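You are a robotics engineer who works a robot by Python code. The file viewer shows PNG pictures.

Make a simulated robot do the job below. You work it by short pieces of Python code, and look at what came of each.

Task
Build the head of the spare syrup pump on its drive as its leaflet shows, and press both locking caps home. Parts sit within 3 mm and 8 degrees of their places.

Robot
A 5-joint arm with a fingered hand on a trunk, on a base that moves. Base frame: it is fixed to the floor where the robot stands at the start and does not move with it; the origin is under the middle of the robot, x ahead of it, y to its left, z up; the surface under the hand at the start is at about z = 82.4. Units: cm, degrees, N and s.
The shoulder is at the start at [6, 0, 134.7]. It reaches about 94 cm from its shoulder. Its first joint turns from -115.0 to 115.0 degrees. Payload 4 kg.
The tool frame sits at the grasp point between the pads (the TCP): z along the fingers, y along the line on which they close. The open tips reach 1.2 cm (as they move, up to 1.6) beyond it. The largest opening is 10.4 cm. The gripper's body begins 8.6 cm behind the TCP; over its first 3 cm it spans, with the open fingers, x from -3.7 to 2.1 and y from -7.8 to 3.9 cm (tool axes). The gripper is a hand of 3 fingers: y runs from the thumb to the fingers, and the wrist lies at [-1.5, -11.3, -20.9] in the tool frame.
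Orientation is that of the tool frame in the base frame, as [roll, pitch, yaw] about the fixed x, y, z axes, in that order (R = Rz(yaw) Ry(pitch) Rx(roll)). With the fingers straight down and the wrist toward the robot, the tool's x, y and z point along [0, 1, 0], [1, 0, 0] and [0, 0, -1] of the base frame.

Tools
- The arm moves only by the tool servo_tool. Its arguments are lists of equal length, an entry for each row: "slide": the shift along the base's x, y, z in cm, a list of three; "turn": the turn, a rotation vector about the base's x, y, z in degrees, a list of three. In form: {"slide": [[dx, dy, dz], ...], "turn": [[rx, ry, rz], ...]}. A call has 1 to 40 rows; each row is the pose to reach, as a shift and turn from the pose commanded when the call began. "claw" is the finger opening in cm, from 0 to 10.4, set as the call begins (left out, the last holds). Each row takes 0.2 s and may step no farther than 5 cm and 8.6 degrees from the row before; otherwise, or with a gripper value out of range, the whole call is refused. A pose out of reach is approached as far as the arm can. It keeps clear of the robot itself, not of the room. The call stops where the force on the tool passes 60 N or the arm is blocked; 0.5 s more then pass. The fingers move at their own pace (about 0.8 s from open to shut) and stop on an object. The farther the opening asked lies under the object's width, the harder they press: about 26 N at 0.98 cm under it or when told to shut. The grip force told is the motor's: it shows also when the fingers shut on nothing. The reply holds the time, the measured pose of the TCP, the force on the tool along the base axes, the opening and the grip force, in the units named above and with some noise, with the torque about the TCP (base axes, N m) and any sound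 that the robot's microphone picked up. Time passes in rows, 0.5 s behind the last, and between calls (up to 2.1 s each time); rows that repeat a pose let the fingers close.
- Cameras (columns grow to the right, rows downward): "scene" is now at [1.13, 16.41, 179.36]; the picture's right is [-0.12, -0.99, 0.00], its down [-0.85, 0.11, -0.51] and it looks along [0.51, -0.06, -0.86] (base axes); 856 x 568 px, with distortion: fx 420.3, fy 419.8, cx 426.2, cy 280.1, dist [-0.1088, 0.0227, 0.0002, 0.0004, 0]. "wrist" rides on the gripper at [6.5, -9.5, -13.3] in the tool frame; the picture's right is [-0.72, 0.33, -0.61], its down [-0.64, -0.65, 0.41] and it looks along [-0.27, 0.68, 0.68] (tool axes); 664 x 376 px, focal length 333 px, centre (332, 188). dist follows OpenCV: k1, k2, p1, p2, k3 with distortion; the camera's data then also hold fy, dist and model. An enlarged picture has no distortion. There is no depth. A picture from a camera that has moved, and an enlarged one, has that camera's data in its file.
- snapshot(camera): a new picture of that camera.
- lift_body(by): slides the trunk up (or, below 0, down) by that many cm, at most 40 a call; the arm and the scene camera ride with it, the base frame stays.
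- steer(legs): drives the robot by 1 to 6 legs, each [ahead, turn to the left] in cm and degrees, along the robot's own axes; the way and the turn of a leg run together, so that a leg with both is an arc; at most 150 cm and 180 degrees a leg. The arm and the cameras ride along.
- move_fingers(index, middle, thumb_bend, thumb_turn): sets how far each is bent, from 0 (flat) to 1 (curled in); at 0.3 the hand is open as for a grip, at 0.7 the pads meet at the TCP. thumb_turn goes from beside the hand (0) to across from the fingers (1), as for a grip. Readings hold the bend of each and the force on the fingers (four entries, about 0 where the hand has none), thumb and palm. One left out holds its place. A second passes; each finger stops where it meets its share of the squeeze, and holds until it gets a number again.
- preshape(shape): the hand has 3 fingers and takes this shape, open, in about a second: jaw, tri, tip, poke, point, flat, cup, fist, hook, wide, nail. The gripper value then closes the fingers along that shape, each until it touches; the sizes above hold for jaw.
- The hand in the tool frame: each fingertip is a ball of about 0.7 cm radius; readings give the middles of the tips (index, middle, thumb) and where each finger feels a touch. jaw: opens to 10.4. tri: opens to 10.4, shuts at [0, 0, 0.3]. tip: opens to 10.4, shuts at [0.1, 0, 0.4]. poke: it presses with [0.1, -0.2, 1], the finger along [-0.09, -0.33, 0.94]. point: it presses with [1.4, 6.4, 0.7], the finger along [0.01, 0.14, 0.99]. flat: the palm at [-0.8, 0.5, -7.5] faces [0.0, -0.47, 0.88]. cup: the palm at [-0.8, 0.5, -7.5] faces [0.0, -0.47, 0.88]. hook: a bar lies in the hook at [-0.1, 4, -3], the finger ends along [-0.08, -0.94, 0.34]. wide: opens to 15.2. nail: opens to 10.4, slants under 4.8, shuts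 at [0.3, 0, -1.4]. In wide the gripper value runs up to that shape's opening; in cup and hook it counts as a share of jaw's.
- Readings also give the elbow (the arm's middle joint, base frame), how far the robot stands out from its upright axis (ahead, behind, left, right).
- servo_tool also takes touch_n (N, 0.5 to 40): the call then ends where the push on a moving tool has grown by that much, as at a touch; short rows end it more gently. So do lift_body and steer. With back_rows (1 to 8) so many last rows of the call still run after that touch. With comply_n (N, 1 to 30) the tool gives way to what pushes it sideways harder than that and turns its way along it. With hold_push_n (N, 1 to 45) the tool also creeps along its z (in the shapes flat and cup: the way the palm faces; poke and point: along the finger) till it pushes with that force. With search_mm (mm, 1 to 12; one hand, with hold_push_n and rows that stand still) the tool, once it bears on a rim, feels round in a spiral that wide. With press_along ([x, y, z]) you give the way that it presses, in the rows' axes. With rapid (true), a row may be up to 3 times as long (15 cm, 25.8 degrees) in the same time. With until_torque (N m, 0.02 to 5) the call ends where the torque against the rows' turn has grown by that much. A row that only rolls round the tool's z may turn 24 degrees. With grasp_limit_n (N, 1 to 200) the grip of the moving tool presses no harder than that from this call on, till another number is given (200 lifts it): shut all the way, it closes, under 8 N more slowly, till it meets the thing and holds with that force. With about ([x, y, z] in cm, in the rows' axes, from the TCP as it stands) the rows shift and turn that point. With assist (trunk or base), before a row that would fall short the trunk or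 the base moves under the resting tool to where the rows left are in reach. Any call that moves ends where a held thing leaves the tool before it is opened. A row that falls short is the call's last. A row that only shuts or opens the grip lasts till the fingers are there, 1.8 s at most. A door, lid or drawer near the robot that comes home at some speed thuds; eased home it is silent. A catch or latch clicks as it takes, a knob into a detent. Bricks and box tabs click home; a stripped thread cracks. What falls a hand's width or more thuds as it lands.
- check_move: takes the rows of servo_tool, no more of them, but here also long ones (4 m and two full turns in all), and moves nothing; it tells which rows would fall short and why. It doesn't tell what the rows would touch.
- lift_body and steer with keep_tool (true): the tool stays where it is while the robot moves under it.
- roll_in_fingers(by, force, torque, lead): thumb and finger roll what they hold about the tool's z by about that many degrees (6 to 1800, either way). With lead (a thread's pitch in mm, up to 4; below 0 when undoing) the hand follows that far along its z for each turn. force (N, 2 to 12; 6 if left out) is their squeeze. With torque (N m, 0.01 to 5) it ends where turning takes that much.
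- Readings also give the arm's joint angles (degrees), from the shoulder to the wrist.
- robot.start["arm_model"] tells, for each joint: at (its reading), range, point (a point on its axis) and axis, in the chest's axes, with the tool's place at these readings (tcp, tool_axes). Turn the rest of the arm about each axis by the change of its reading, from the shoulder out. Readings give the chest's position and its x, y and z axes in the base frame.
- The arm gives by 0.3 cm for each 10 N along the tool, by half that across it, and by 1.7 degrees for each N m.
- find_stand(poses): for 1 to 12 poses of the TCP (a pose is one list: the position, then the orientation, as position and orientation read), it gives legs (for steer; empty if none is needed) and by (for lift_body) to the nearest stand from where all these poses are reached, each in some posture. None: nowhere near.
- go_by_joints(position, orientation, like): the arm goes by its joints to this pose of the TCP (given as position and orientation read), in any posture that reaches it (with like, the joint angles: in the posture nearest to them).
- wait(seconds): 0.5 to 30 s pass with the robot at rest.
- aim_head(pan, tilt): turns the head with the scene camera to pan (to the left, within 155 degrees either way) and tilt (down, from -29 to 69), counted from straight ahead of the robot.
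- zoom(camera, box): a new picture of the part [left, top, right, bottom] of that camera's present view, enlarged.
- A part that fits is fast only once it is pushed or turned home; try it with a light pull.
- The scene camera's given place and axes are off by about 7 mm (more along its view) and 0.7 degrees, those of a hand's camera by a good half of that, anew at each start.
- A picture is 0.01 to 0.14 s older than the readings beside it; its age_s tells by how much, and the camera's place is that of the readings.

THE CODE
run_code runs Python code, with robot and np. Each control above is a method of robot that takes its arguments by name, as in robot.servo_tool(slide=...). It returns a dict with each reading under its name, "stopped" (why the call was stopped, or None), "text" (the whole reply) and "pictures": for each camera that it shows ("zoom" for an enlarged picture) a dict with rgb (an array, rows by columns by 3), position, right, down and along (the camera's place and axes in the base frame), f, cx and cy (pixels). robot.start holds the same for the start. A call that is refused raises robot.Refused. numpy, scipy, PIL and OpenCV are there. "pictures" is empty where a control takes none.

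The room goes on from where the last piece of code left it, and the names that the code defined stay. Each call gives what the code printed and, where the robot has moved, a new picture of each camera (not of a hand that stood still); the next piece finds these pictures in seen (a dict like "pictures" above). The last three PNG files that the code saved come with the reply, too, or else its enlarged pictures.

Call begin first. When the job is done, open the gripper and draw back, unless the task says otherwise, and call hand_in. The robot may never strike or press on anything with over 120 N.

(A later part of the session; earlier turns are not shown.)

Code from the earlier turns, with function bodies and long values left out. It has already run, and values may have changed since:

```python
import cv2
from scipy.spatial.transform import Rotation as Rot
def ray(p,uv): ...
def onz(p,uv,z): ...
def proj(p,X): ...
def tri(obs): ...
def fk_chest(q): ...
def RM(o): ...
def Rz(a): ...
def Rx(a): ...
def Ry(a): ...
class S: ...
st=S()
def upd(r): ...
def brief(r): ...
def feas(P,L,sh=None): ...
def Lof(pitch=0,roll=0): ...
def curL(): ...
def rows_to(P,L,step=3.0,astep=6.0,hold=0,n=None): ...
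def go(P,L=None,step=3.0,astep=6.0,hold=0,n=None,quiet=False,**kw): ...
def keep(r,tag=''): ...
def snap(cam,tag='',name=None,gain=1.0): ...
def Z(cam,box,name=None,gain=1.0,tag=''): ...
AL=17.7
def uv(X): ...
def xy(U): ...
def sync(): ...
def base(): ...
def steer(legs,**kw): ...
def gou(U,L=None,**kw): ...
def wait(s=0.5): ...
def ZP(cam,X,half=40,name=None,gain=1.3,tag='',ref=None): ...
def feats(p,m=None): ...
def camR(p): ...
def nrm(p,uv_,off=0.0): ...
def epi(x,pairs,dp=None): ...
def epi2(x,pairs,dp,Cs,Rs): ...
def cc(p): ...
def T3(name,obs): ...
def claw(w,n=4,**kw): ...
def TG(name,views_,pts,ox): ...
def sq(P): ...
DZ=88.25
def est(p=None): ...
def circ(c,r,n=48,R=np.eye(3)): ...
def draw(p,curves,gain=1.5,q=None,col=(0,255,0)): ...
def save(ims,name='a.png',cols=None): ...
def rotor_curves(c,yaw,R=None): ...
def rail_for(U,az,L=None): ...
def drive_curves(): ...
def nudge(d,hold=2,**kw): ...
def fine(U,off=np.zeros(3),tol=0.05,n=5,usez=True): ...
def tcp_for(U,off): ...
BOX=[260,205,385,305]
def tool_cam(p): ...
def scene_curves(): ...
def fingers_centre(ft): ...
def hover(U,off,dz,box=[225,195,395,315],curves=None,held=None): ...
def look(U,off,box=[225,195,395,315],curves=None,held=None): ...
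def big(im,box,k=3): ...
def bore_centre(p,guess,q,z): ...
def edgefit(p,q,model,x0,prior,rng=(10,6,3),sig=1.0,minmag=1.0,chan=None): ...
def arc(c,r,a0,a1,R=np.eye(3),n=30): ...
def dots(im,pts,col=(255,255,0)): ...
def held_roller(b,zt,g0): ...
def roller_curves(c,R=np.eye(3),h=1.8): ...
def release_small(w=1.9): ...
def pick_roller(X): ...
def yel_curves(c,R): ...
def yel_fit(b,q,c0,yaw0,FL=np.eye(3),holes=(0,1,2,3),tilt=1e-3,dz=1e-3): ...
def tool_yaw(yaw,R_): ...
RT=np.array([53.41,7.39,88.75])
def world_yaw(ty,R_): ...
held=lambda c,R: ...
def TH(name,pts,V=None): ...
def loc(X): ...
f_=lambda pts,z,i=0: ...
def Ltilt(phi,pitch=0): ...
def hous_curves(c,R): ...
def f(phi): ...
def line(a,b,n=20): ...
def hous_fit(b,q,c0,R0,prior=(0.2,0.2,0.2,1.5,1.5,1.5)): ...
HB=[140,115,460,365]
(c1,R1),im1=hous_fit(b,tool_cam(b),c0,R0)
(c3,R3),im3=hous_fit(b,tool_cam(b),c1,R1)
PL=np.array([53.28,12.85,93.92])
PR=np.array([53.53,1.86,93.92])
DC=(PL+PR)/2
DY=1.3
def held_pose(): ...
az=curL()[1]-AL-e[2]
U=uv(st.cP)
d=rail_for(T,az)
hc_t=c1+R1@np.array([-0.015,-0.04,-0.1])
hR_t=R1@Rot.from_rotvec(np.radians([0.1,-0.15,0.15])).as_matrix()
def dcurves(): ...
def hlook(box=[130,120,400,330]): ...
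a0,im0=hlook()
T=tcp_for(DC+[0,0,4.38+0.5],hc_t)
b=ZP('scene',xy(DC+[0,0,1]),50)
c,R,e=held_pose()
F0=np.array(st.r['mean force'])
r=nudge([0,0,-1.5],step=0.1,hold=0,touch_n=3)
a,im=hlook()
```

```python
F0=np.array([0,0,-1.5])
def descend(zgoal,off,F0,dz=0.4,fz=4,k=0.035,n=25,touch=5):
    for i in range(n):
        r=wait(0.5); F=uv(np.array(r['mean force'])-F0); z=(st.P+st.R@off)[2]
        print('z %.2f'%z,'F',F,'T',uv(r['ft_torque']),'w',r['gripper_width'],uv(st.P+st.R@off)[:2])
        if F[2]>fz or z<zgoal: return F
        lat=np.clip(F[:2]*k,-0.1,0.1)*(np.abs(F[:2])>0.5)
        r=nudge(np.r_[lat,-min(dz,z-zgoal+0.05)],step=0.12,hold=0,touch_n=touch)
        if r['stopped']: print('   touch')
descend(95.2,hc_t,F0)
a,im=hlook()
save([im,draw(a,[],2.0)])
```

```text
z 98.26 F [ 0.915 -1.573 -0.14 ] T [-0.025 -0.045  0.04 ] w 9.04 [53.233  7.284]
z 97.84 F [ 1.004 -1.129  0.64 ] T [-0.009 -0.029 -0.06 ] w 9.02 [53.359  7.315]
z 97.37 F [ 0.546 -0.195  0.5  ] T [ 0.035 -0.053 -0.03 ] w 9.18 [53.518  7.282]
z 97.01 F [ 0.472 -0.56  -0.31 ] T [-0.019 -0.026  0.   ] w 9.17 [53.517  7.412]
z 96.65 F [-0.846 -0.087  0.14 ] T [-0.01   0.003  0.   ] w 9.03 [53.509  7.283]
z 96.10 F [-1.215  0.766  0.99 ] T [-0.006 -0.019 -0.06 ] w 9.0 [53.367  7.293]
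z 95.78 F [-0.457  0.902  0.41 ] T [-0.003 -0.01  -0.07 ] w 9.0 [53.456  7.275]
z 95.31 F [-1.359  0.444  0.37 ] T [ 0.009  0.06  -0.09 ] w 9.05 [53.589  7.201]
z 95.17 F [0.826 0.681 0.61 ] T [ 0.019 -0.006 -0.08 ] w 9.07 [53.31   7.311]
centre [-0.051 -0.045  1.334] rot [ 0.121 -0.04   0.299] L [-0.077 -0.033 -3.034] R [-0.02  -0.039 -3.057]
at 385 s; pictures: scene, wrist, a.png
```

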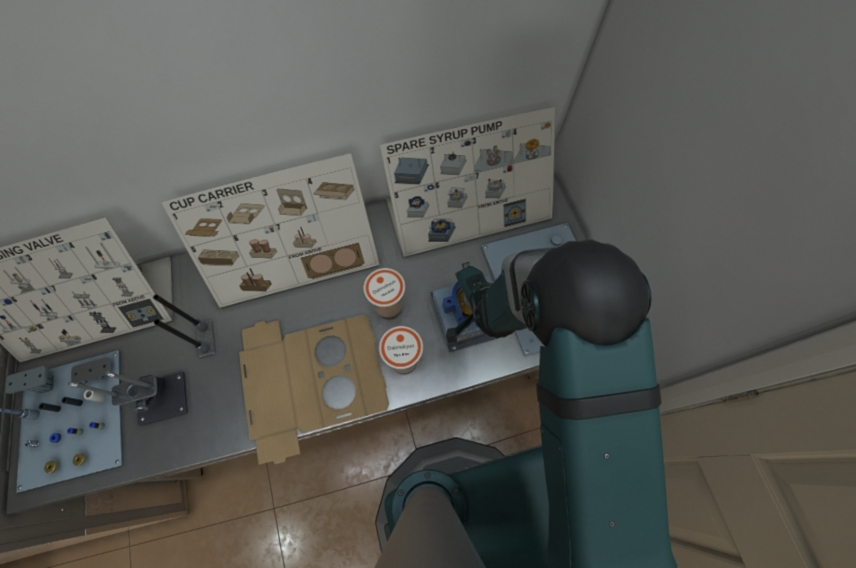

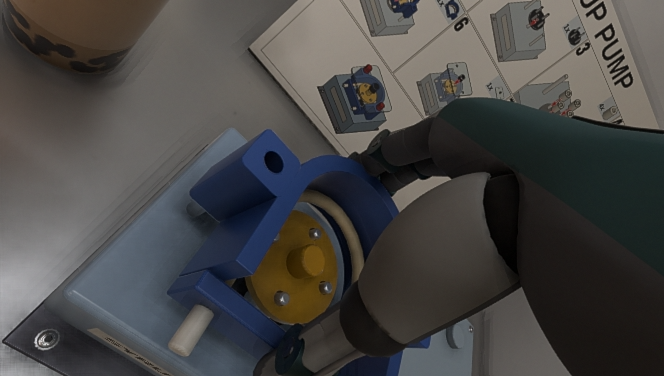

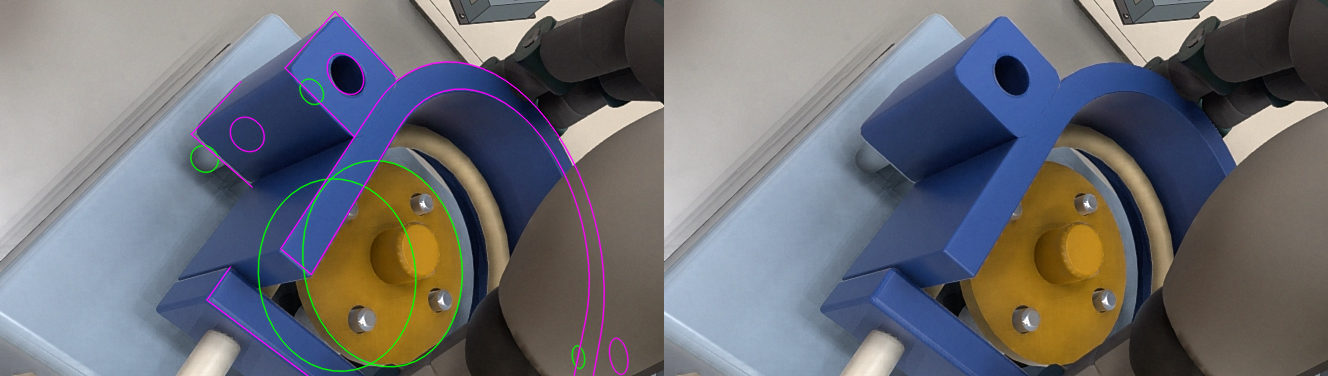

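```python
descend(92.3,hc_t,F0,k=0.02,fz=3.5,touch=4)
a,im=hlook()
save([im,draw(a,[],2.0)])
```

```text
z 95.27 F [1.347 0.536 0.69 ] T [ 0.003  0.01  -0.03 ] w 9.23 [53.386  7.287]
z 94.72 F [3.161 2.109 1.78 ] T [ 0.009  0.029 -0.12 ] w 9.25 [53.459  7.222]
z 94.45 F [0.47  0.847 0.99 ] T [-0.032 -0.    -0.13 ] w 9.24 [53.555  7.245]
z 94.04 F [0.528 0.766 3.25 ] T [-0.058  0.05  -0.07 ] w 9.13 [53.497  7.357]
   touch
z 94.07 F [1.079 2.196 2.   ] T [ 0.018  0.057 -0.18 ] w 9.23 [53.496  7.339]
   touch
z 94.06 F [1.671 2.343 1.27 ] T [-0.05   0.205 -0.12 ] w 9.16 [53.453  7.326]
   touch
z 94.15 F [-0.319  1.96   1.59 ] T [-0.058  0.081 -0.12 ] w 9.13 [53.528  7.286]
   touch
z 94.14 F [1.445 2.258 0.83 ] T [-0.011  0.098  0.02 ] w 9.12 [53.507  7.33 ]
   touch
z 93.98 F [ 1.583 -1.093  1.11 ] T [0.025 0.045 0.02 ] w 9.13 [53.382  7.438]
   touch
z 93.94 F [-0.319 -0.801  2.11 ] T [-0.026  0.082 -0.02 ] w 9.06 [53.417  7.439]
   touch
z 94.07 F [-0.102 -2.886  2.8  ] T [ 0.031  0.064 -0.14 ] w 9.16 [53.42   7.429]
   touch
z 94.04 F [ 1.628 -0.95   0.65 ] T [ 0.003  0.041 -0.1  ] w 9.17 [53.435  7.404]
z 93.60 F [-0.272 -0.753  0.16 ] T [-0.045  0.025 -0.03 ] w 9.17 [53.503  7.343]
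z 93.09 F [0.401 0.533 1.15 ] T [-0.055  0.059  0.04 ] w 8.95 [53.37   7.294]
z 92.92 F [-0.065  0.882  1.25 ] T [-0.039  0.075 -0.02 ] w 8.99 [53.439  7.377]
   touch
z 92.96 F [1.343 0.821 2.09 ] T [-0.049  0.11   0.02 ] w 9.14 [53.405  7.358]
   touch
z 92.88 F [-1.138 -0.508  2.74 ] T [-0.037  0.18   0.01 ] w 9.18 [53.489  7.339]
   touch
z 92.91 F [-1.329 -1.171  2.57 ] T [-0.002  0.19   0.01 ] w 9.16 [53.495  7.348]
   touch
z 92.94 F [-0.508 -0.604  2.89 ] T [-0.01   0.266 -0.05 ] w 9.16 [53.474  7.453]
   touch
z 92.94 F [-1.232 -1.591  2.02 ] T [-0.037  0.211  0.03 ] w 9.16 [53.481  7.474]
   touch
z 92.95 F [-1.556 -1.193  2.44 ] T [-0.024  0.155 -0.02 ] w 9.17 [53.498  7.459]
   touch
z 92.94 F [-1.242 -1.556  2.18 ] T [-0.011  0.098 -0.05 ] w 9.17 [53.509  7.469]
   touch
z 92.96 F [-1.77  -1.335  1.76 ] T [-0.005  0.18   0.01 ] w 9.17 [53.49   7.471]
   touch
z 92.94 F [-0.757 -0.924  2.14 ] T [-0.021  0.164 -0.01 ] w 9.17 [53.519  7.438]
   touch
z 92.82 F [ 0.101 -0.211  1.5  ] T [-0.014  0.088  0.   ] w 8.97 [53.473  7.227]
   touch
centre [ 0.002 -0.132 -1.092] rot [ 0.214 -0.296  0.118] L [ 0.013 -0.112 -5.452] R [ 0.036 -0.119 -5.492]
at 428 s; pictures: scene, wrist, a.png
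```

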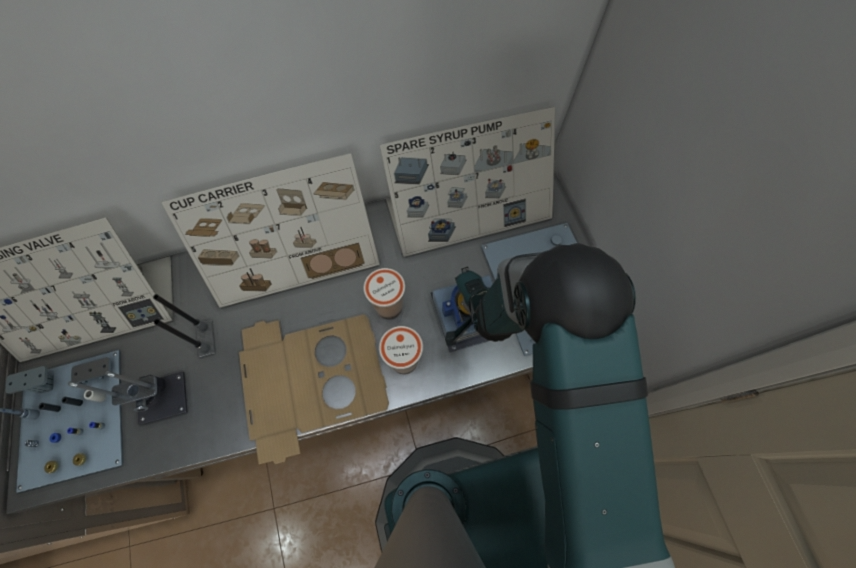

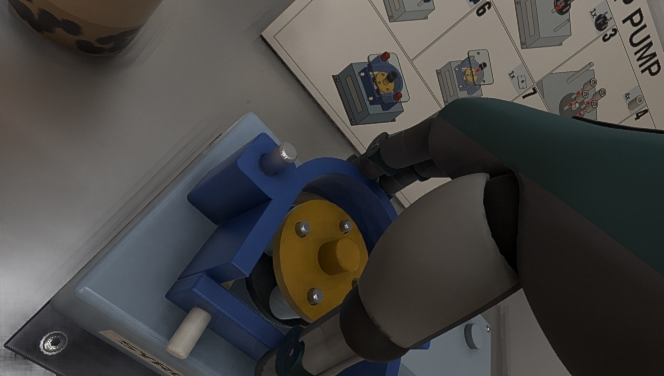

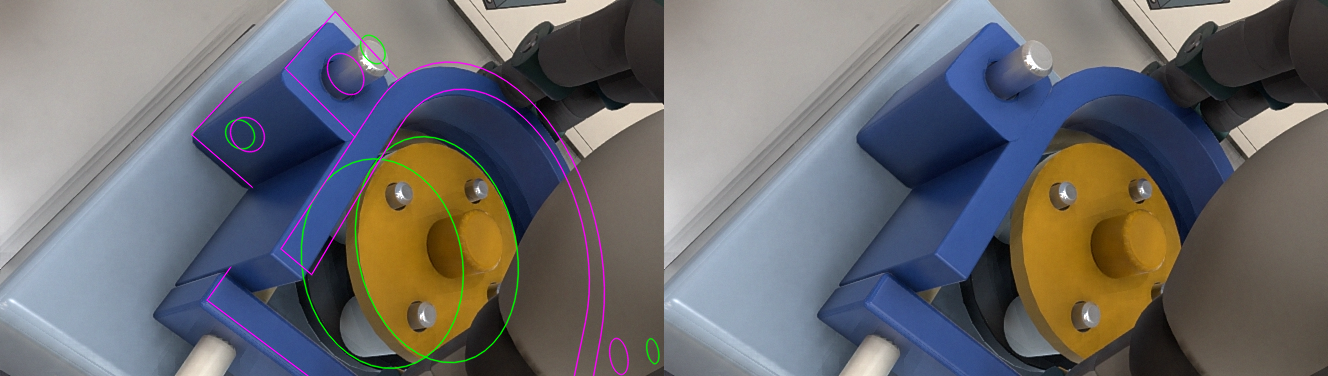

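```python
r=claw(10.4,5); brief(r); print(r['finger forces'])
r=nudge([0,0,5],step=0.5,hold=0,touch_n=4); brief(r)
U=uv(st.cP); gou([U[0],U[1],101])
HV2=[]
for U,pi,ro in [([52,1,104],-8,0),([43,4,101],15,8),([47,-1,100],0,15)]:
    gou(U,Lof(pi,ro),hold=2); wait()
    HV2.append(ZP('wrist',xy([52.6,7.3,91]),175))
gou([52,-3,102],Lof(0,0))
save([cv2.resize(draw(p,[],1.7),None,fx=1.5,fy=1.5,interpolation=cv2.INTER_CUBIC) for p in HV2],cols=1)
save([draw(p,hous_curves(np.array([DC[0],DC[1],92.63]),Rz(DY))+dcurves(),1.7) for p in HV2],'b.png')
```

```text
t 430.0 P [48.93, 23.4, 90.47] O [179.6, 7.6, 109.0] F [-0.1, -1.1, -1.0] T [0.0, -0.04, 0.03] w 10.36 g 0.1 stop None
[0.3, 0.0, 0.0, 0.0, 0.1, 0.0]
t 432.4 P [48.83, 23.53, 95.45] O [179.6, 7.6, 109.0] F [-0.4, 0.2, -0.3] T [0.03, 0.04, 0.03] w 10.35 g 0.1 stop None
uv [ 53.87    7.664 100.92 ] az -8.6 F [-0.16   0.156  0.1  ] w 10.35 g 0.0 stop None t 433.4
uv [ 51.874   1.311 103.86 ] az -16.5 F [-0.247 -0.446  0.   ] w 10.35 g 0.0 stop None t 434.8
uv [ 43.04    4.088 100.94 ] az -17.1 F [ 0.199 -0.693 -0.3  ] w 10.35 g 0.0 stop None t 437.0
uv [ 47.012  -0.833 100.   ] az -21.6 F [ 0.411 -0.026 -0.1  ] w 10.35 g 0.0 stop None t 439.0
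uv [ 52.004  -2.888 101.83 ] az -20.9 F [ 0.857 -0.274 -0.1  ] w 10.35 g 0.1 stop None t 440.6
at 441 s; pictures: scene, wrist, a.png, b.png
```

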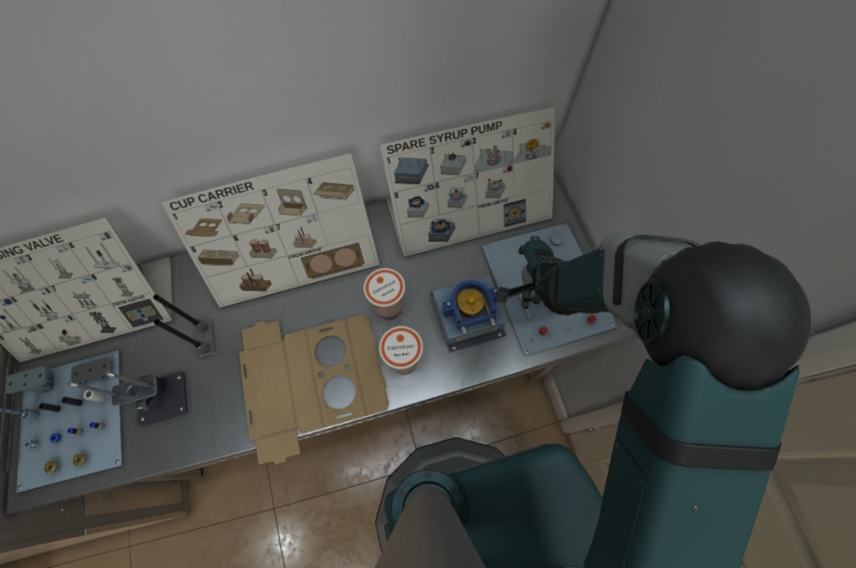

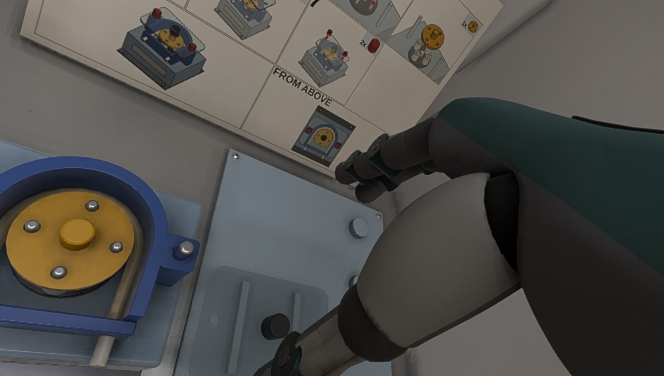

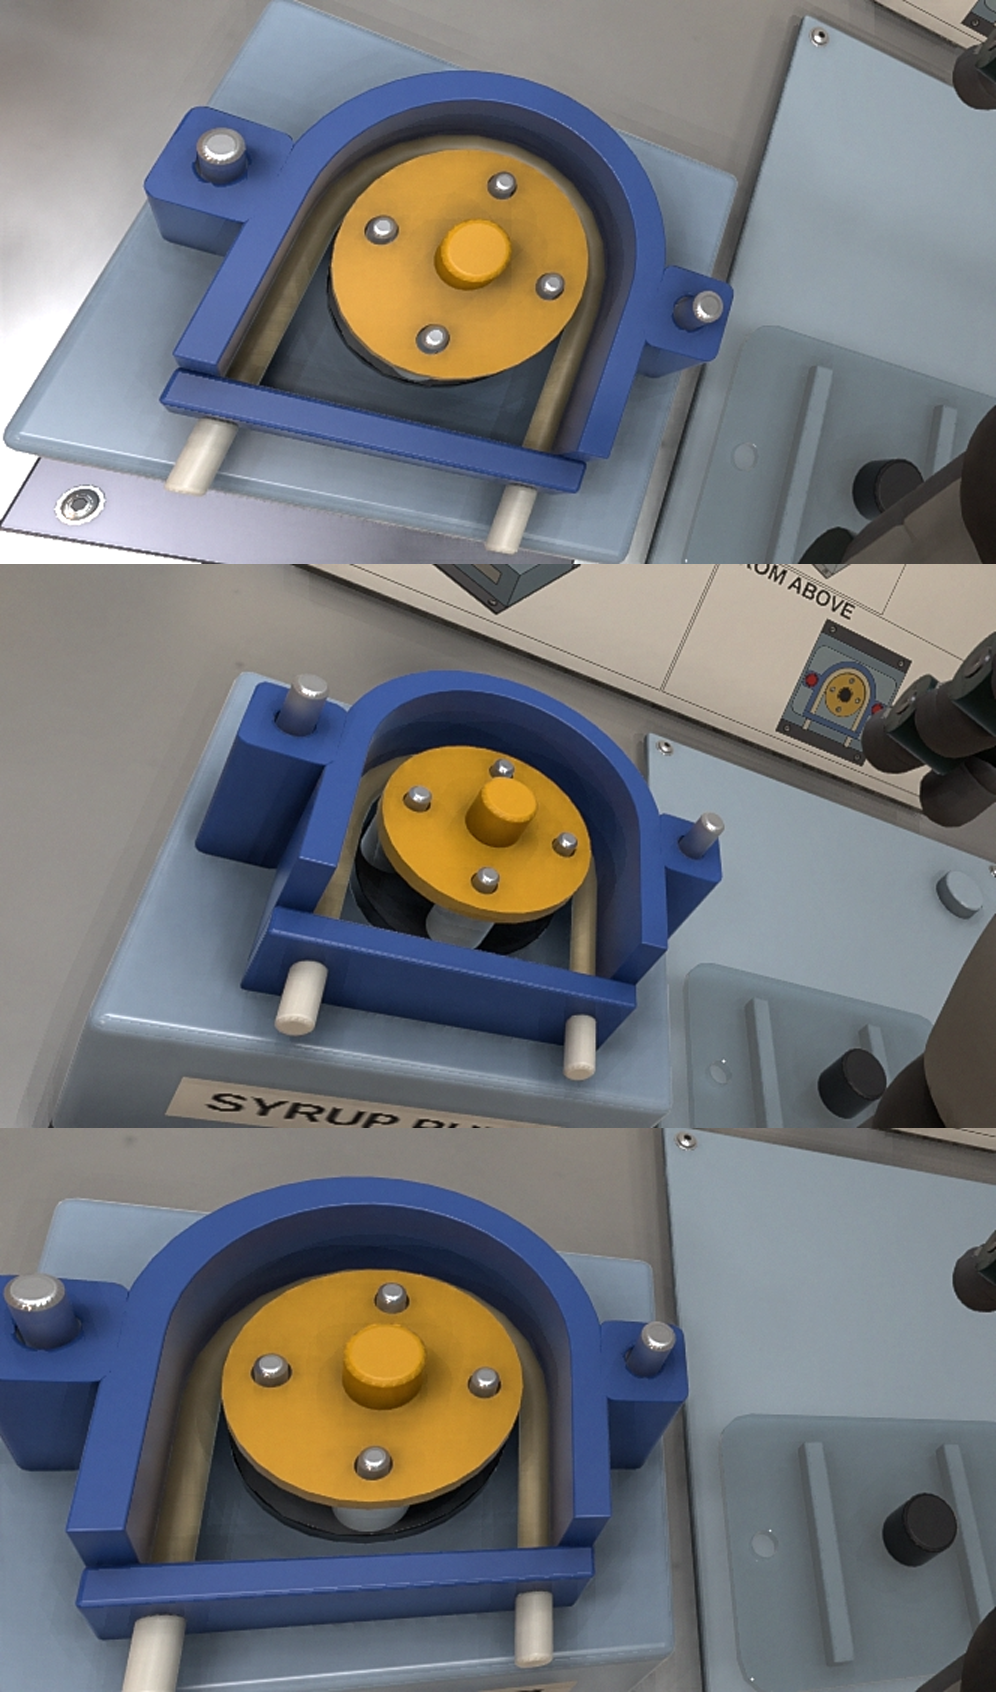

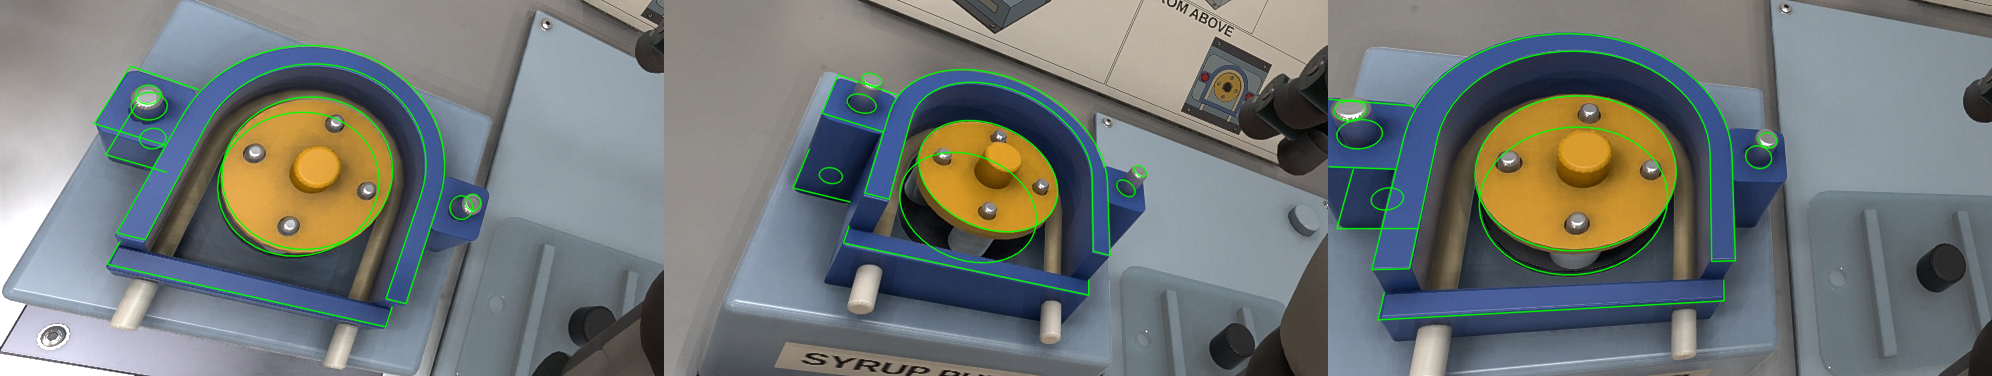

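```python
CV=[]
gou([52,-13,101])
for U,pi,ro in [([52,-16,97],-12,0),([43,-14,95],5,5),([46,-17,94],0,20)]:
    gou(U,Lof(pi,ro),hold=2); wait()
    CV.append(ZP('wrist',xy([52,-9.7,84]),175))
gou([58,-13,97],Lof(10,10),hold=2); wait()
ref=snap('wrist'); lf=ZP('wrist',xy([75.3,-13.5,86.5]),90,ref=ref)
save([cv2.resize(draw(p,[],1.9),None,fx=1.5,fy=1.5,interpolation=cv2.INTER_CUBIC) for p in CV],cols=1)
save([cv2.resize(draw(lf,[],1.9),None,fx=1.5,fy=1.5,interpolation=cv2.INTER_CUBIC)],'b.png')
```

```text
uv [ 51.888 -12.854 100.82 ] az -30.1 F [ 0.004 -0.316  0.8  ] w 10.35 g 0.2 stop None t 442.6
uv [ 51.947 -15.697  96.93 ] az -32.4 F [-1.299  0.205  0.2  ] w 10.35 g 0.0 stop None t 444.0
uv [ 42.964 -13.911  94.85 ] az -36.4 F [-0.286  0.091 -0.8  ] w 10.35 g 0.0 stop None t 445.9
uv [ 45.976 -16.909  93.91 ] az -38.0 F [-0.395 -1.238  0.2  ] w 10.35 g 0.2 stop None t 447.9
uv [ 58.229 -12.852  96.84 ] az -27.8 F [ 0.186  0.255 -0.6  ] w 10.35 g 0.0 stop None t 450.1
at 451 s; pictures: scene, wrist, a.png, b.png
```

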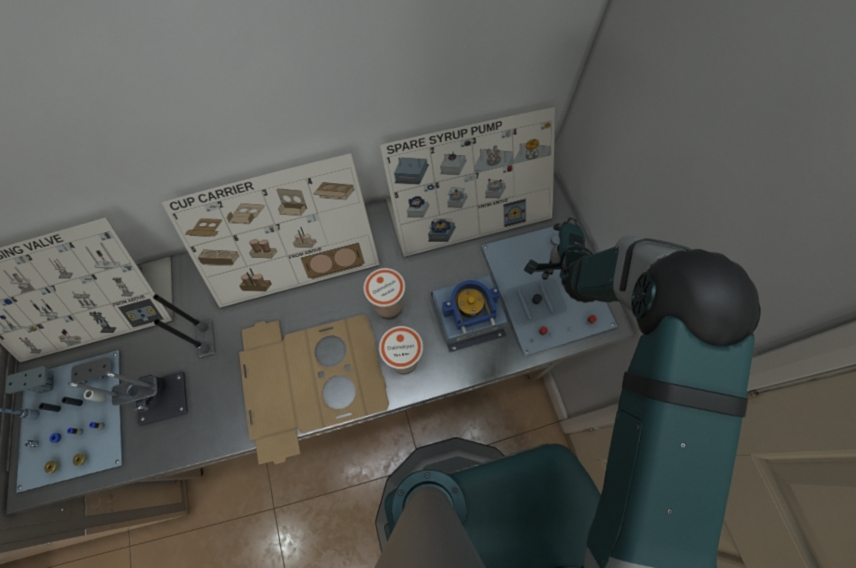

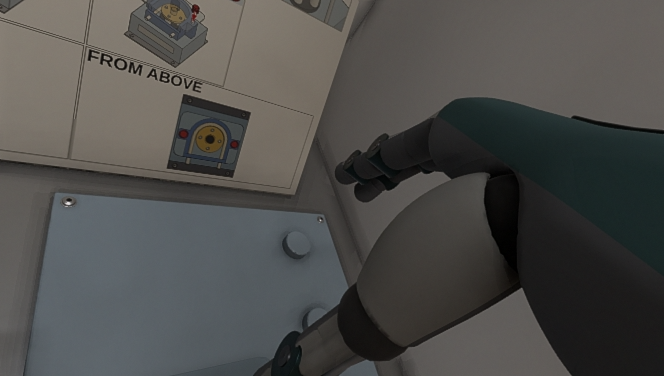

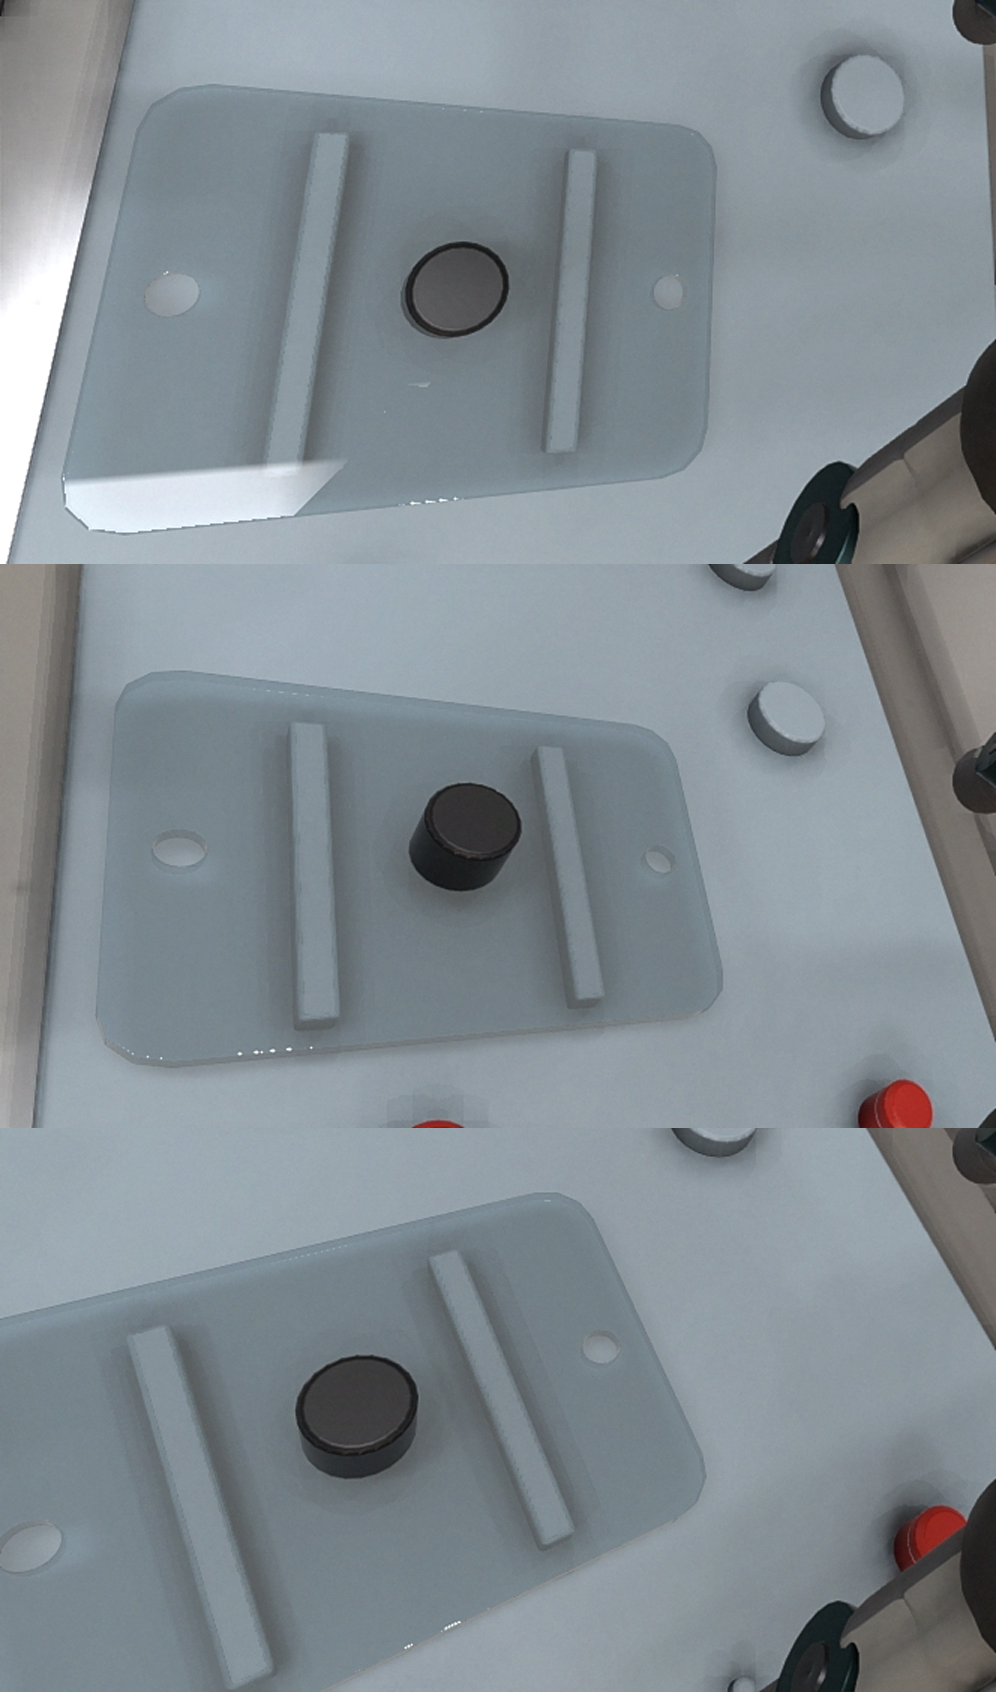

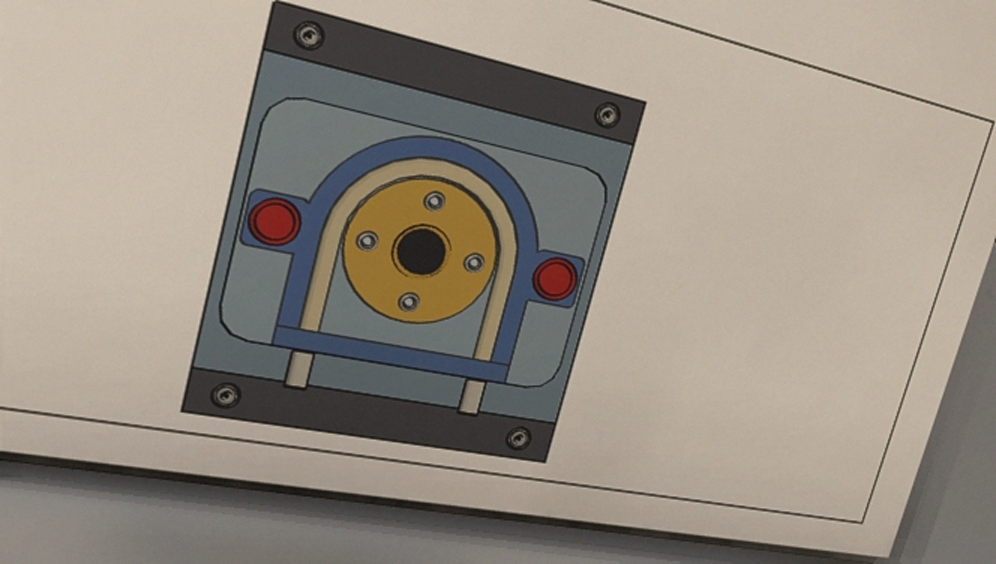

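```python
cL=TH('cL',[(172,293),(180,851),(29,1547)],CV); cR=TH('cR',[(669,292),(660,860),(602,1348)],CV); kn=TH('knob',[(458,289),(474,818),(358,1401)],CV)
CC=(cL+cR)/2; CY=np.degrees(np.arctan2(*(cL-cR)[1::-1]))-90; print(CC,CY,np.linalg.norm(cL-cR),kn-CC)
g_=lambda pts,z,i=0:(onz(cc(CV[i]),(np.array(pts)-[0,564*i]+.5)/1.5-.5,z)-CC)@Rz(CY)
for i,pts in enumerate([[(230,85),(660,122),(130,150),(68,470),(716,180),(707,440),(160,531),(650,479)],[(190,672),(630,724),(115,715),(97,1010),(678,760),(721,965),(190,1064),(690,1018)]]):
    print(g_(pts,CC[2],i))
print('knob r',np.linalg.norm(g_([(405,293),(509,285),(460,241)],kn[2]-.1)[:,:2],axis=1))
print('hole r',g_([(145,296),(199,291),(175,272),(170,315)],CC[2]))
print('knob base',[np.linalg.norm(g_([(458,889)],z,1)[:2]) for z in (83.3,83.5,83.7,83.9)])
TH('rail',[(320,133),(293,724),(130,1335)],CV)
TH('PL',[(221,146),(310,685),(35,1289)],HV2);TH('PR',[(709,305),(712,821),(658,1333)],HV2)
```

```text
cL [51.763 -4.197 83.631] [0.06 0.06 0.09]
cR [ 51.97  -15.224  83.775] [0.06 0.07 0.11]
knob [51.847 -9.696 85.676] [0.04 0.04 0.08]
[51.867 -9.711 83.703] 1.079274502054318 11.030860783659321 [-0.019  0.015  1.974]
[[ 4.874  5.209  0.   ]
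 [ 4.923 -5.011  0.   ]
 [ 3.18   6.77   0.   ]
 [-3.469  6.623  0.   ]
 [ 3.314 -6.764  0.   ]
 [-3.901 -6.789  0.   ]
 [-4.803  4.921  0.   ]
 [-4.75  -5.279  0.   ]]
[[ 4.9    5.395  0.   ]
 [ 4.976 -5.522  0.   ]
 [ 3.436  6.687  0.   ]
 [-3.603  6.63   0.   ]
 [ 3.773 -6.91   0.   ]
 [-3.336 -6.865  0.   ]
 [-4.867  5.178  0.   ]
 [-4.846 -5.593  0.   ]]
knob r [1.078 1.114 1.142]
hole r [[-0.009  5.972  0.   ]
 [ 0.098  5.043  0.   ]
 [ 0.51   5.536  0.   ]
 [-0.417  5.473  0.   ]]
knob base [np.float64(0.7245025345055274), np.float64(0.8148492844436174), np.float64(0.9113037367952745), np.float64(1.012121215824066)]
rail [55.717 -6.315 83.315] [0.06 0.04 0.09]
PL [53.251 12.839 93.918] [0.07 0.05 0.1 ]
PR [53.545  1.88  93.915] [0.07 0.05 0.1 ]
at 451 s; pictures: none, as the robot has not moved
```

```python
CC=np.array([51.86,-9.70,83.87]); CY=1.1
def cover_curves(c,R):
    P=lambda pts: c+np.array(pts,float)@R.T
    return [circ(c+R@[0,5.5,0],0.47,R=R),circ(c+R@[0,-5.5,0],0.47,R=R),circ(c+R@[0,0,1.81],0.95,R=R),circ(c,1.03,R=R),P([[4.83,5.5,0],[4.83,-5.5,0]]),P([[-4.83,5.5,0],[-4.83,-5.5,0]]),P([[3.6,6.73,0],[-3.6,6.73,0]]),P([[3.6,-6.73,0],[-3.6,-6.73,0]])]
gou([52,-10,95],Lof(0,0),claw=3.0)
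want=np.array([0.02,0.1,1.5]); T=tcp_for(CC,want)
gou(T+[0,0,2.5],step=2,hold=2); wait(); P_,R_=est(); print(P_-T)
nudge(T+[0,0,2.5]-P_); r=nudge([0,0,-2.5],step=0.6,touch_n=3); wait(); gP,gR=est(); print(gP-T,r['stopped'],st.r['fingertips'])
CB_=[100,130,420,376]
a=Z('wrist',CB_); b=Z('wrist',BOX)
save([draw(a,cover_curves(CC,Rz(CY)),2.0),draw(a,[],2.0),draw(b,cover_curves(CC,Rz(CY)),2.2)])
```

```text
uv [51.981 -9.766 94.88 ] az -27.4 F [-0.039  0.537  0.4  ] w 5.33 g 0.1 stop None t 451.6
uv [51.788 -9.715 87.77 ] az -27.3 F [ 0.484 -0.784 -0.5  ] w 2.97 g 0.1 stop None t 453.0
[ 0.061 -0.043  2.378]
[-0.013  0.214  0.008] None [[0.9, 2.2, 0.4], [-0.8, 2.26, 0.39], [-0.01, -2.18, 0.28]]
at 456 s; pictures: scene, wrist, a.png
```

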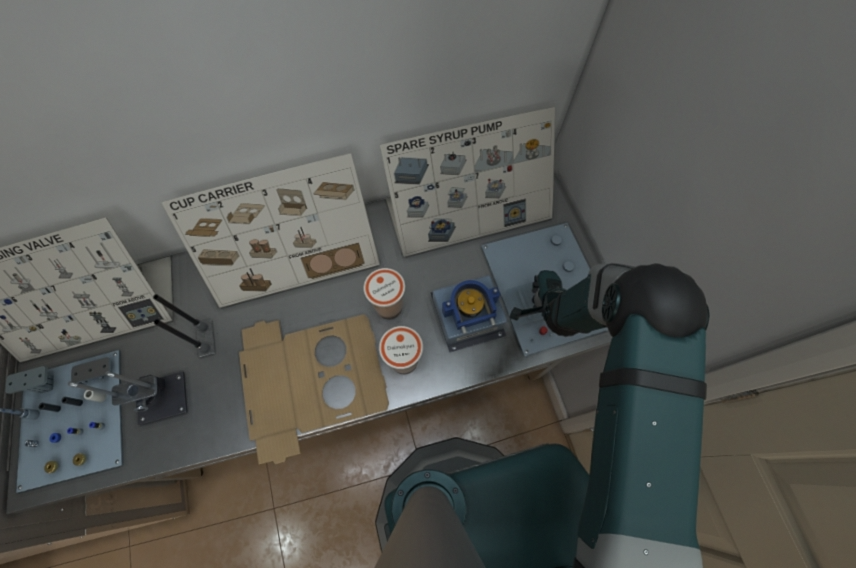

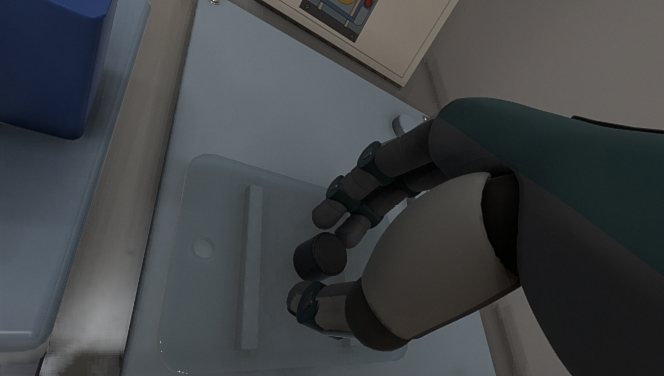

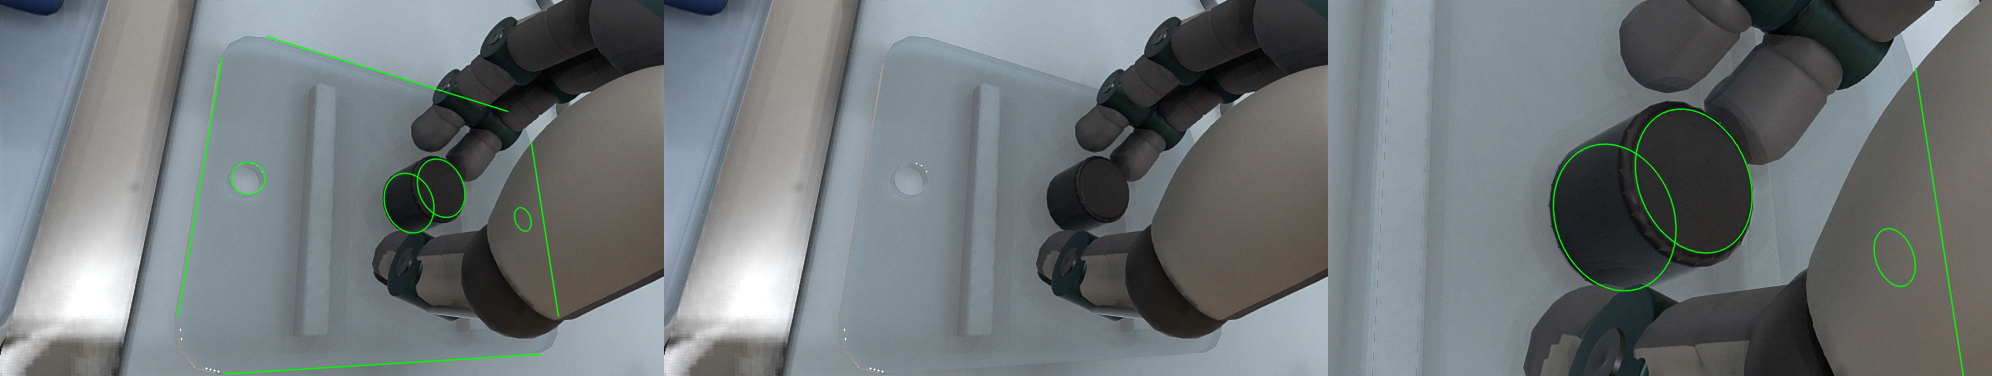

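```python
CE=[arc([0,5.5,0],0.47,0,360),line([4.83,5.3,0],[4.83,0.5,0],25),line([3.4,6.73,0],[-3.4,6.73,0],25),line([-4.83,5.0,0],[-4.83,-4.5,0],25),arc([0,0,1.7],1.08,-70,20,n=20),arc([0,0,0],1.07,65,120,n=15)]
def cover_fit(b,q,c0,R0,prior=(0.2,0.2,0.03,0.7,0.7,3),rng=(7,4,2)):
    def pose(x): return c0+R0@x[:3],R0@Rot.from_rotvec(np.radians(x[3:])).as_matrix()
    def model(x):
        c,R=pose(x); return [(c+e@R.T,0) for e in CE]
    x,tg,e=edgefit(b,q,model,np.zeros(6),prior,rng=rng,minmag=0.4)
    print('cover fit',x,round(e,2),len(tg))
    return pose(x),dots(draw(b,[c for c,_ in model(x)],2.0,q=q),tg)
nudge([0,-0.17,0]); wait(); gP,gR=est(); print(gP-T)
CB_=[130,140,450,376]
b0=Z('wrist',CB_); c0=gR.T@(CC-gP); R0=gR.T@Rz(CY); print(c0)
(c1,R1),im1=cover_fit(b0,tool_cam(b0),c0,R0)
r=claw(0,3,grasp_limit_n=10); wait(); print(st.r['gripper_width'],st.r['fingertips'],st.r['finger forces'],st.r['mean force'])
b1=Z('wrist',CB_); (c2,R2),im2=cover_fit(b1,tool_cam(b1),c1,R1)
nudge([0,0,2],step=0.4); wait(1); print(st.r['gripper_width'],st.r['finger forces'],st.r['mean force'])
b2=Z('wrist',CB_); (c3,R3),im3=cover_fit(b2,tool_cam(b2),c1,R1)
save([im1,im2,im3]); save([draw(b,[],2) for b in (b0,b1,b2)],'b.png')
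```

```text
[-0.056  0.049 -0.04 ]
[-0.003  0.163  1.461]
cover fit [ 0.054 -0.03  -0.053 -0.83  -0.196  0.041] 0.33 140
1.42 [[0.89, 1.41, 0.42], [-0.96, 1.31, 0.48], [-0.06, -1.59, 0.36]] [5.7, 3.6, 0.0, 0.0, 9.0, 0.1] [0.11, 0.03, 0.48]
cover fit [-0.163  0.007  0.018 -0.934  0.022  1.626] 0.41 134
1.41 [5.6, 3.7, 0.0, 0.0, 9.1, 0.1] [0.04, -0.03, -0.7]
cover fit [-0.212  0.034  0.058 -0.928  1.909  1.826] 0.49 131
at 462 s; pictures: scene, wrist, a.png, b.png
```

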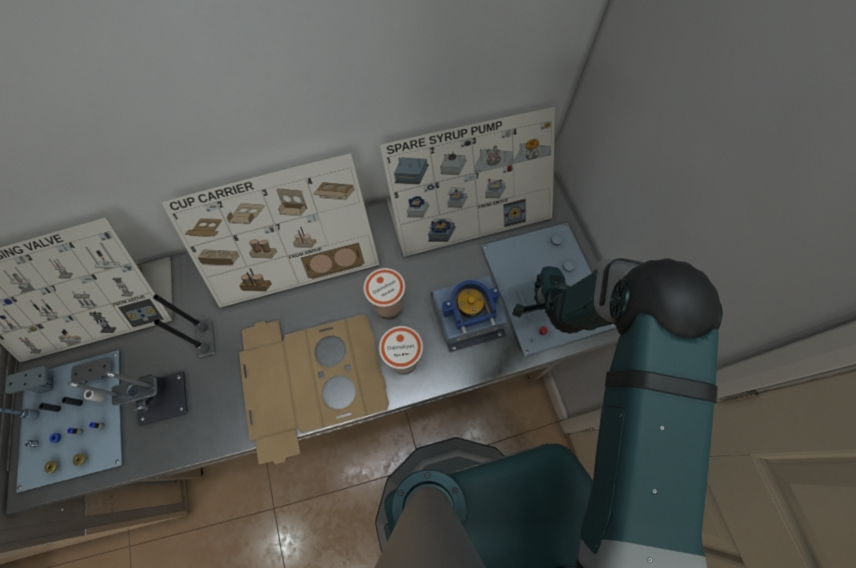

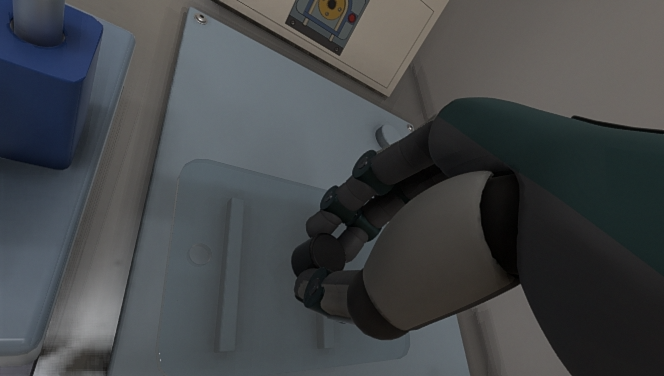

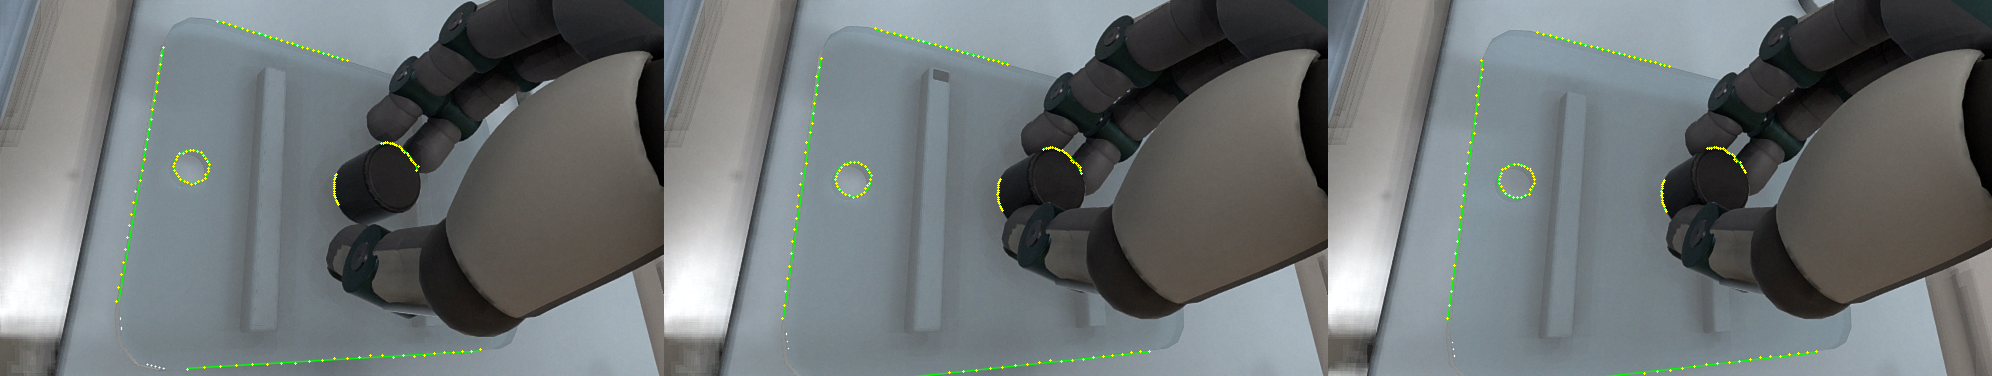

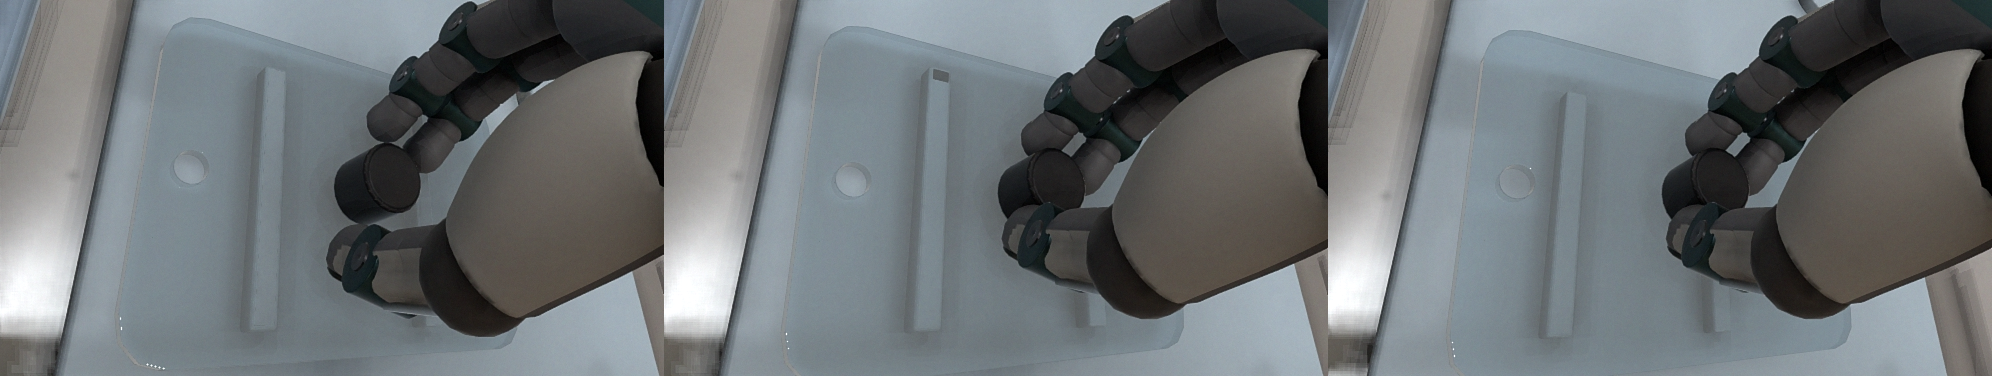

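```python
PL=np.array([53.26,12.84,93.92]);PR=np.array([53.535,1.86,93.92]); DC=(PL+PR)/2; DY=1.4
hc_t=c3; hR_t=R0@Rot.from_rotvec(np.radians([-0.9,1.7,1.85])).as_matrix()
c,R,e=held_pose(); print(c,e)
az=curL()[1]-AL-e[2]
U=uv(st.cP); gou([U[0],U[1],100.5],step=1.5)
T=DC-(Rz(az)@st.L)@hc_t; d=rail_for(T,az); print(az,d,T)
gou([T[0],T[1]+d,100.5],step=2,hold=1)
steer([[d,0]]); wait()
def dcurves(): return [circ(PL,0.31),circ(PR,0.31),circ([PL[0],PL[1],92.63],0.47),arc([DC[0],DC[1],92.63],4.55,-90,90,Rz(DY))]
def clook(box=CB_,refit=True):
    global hc_t,hR_t
    a=Z('wrist',box)
    if refit: (hc_n,hR_n),imf=cover_fit(a,tool_cam(a),hc_t,hR_t,prior=(0.1,0.1,0.02,0.4,0.4,1.5),rng=(5,3,2))
    c,R,e=held_pose(); print('centre',c-DC,'rot',e,'L',c+R@[0,5.5,-.35]-PL,'R',c+R@[0,-5.5,-.35]-PR)
    im=draw(a,dcurves(),1.8); a2=dict(a);a2['rgb']=im
    return a,draw(a2,cover_curves(c,R),1.0,q=cc(a),col=(255,0,255)),imf
T=tcp_for(DC+[0,0,2.2],hc_t); gou(T,step=1,hold=2,touch_n=3); wait()
a,im,imf=clook()
b=ZP('scene',xy(DC+[0,0,1]),55); c,R,e=held_pose()
save([im,imf,draw(a,[],1.8)]); save([draw(b,dcurves()+cover_curves(c,R),1.6),draw(b,[],1.6)],'b.png')
```

```text
[51.674 -9.676 85.91 ] [-0.923  1.729  1.534]
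uv [ 51.576  -9.689 100.47 ] az -27.4 F [-0.343 -0.416 -0.1  ] w 1.41 g 10.4 stop None t 464.0
-28.757927186320863 -19.637036301858043 [53.414  7.426 95.376]
uv [ 53.239 -12.141 100.36 ] az -28.8 F [-0.213 -0.667 -0.6  ] w 1.45 g 9.7 stop None t 464.8
t 466.7 P [48.38, 23.24, 100.41] O [179.8, 0.1, 78.9] F [-0.7, -0.1, 0.1] T [-0.02, 0.02, 0.02] w 1.45 g 10.1 stop None
base uv [  0.984  40.677 134.66 ] head -89.98 TCP uv [ 53.155   7.431 100.41 ] az -29.06 [-11.8, 38.7, -72.2] [37.1, 28.6, 57.1, 32.6]
uv [53.466  7.352 97.58 ] az -28.7 F [-0.411  0.026 -1.1  ] w 1.45 g 10.1 stop None t 468.9
cover fit [-0.013  0.032 -0.003 -0.869 -1.15   0.77 ] 0.51 131
centre [-0.04  -0.083  2.165] rot [-1.103  1.914  0.372] L [-0.086 -0.083  1.715] R [-0.017 -0.096  1.916]
at 469 s; pictures: scene, wrist, a.png, b.png
```

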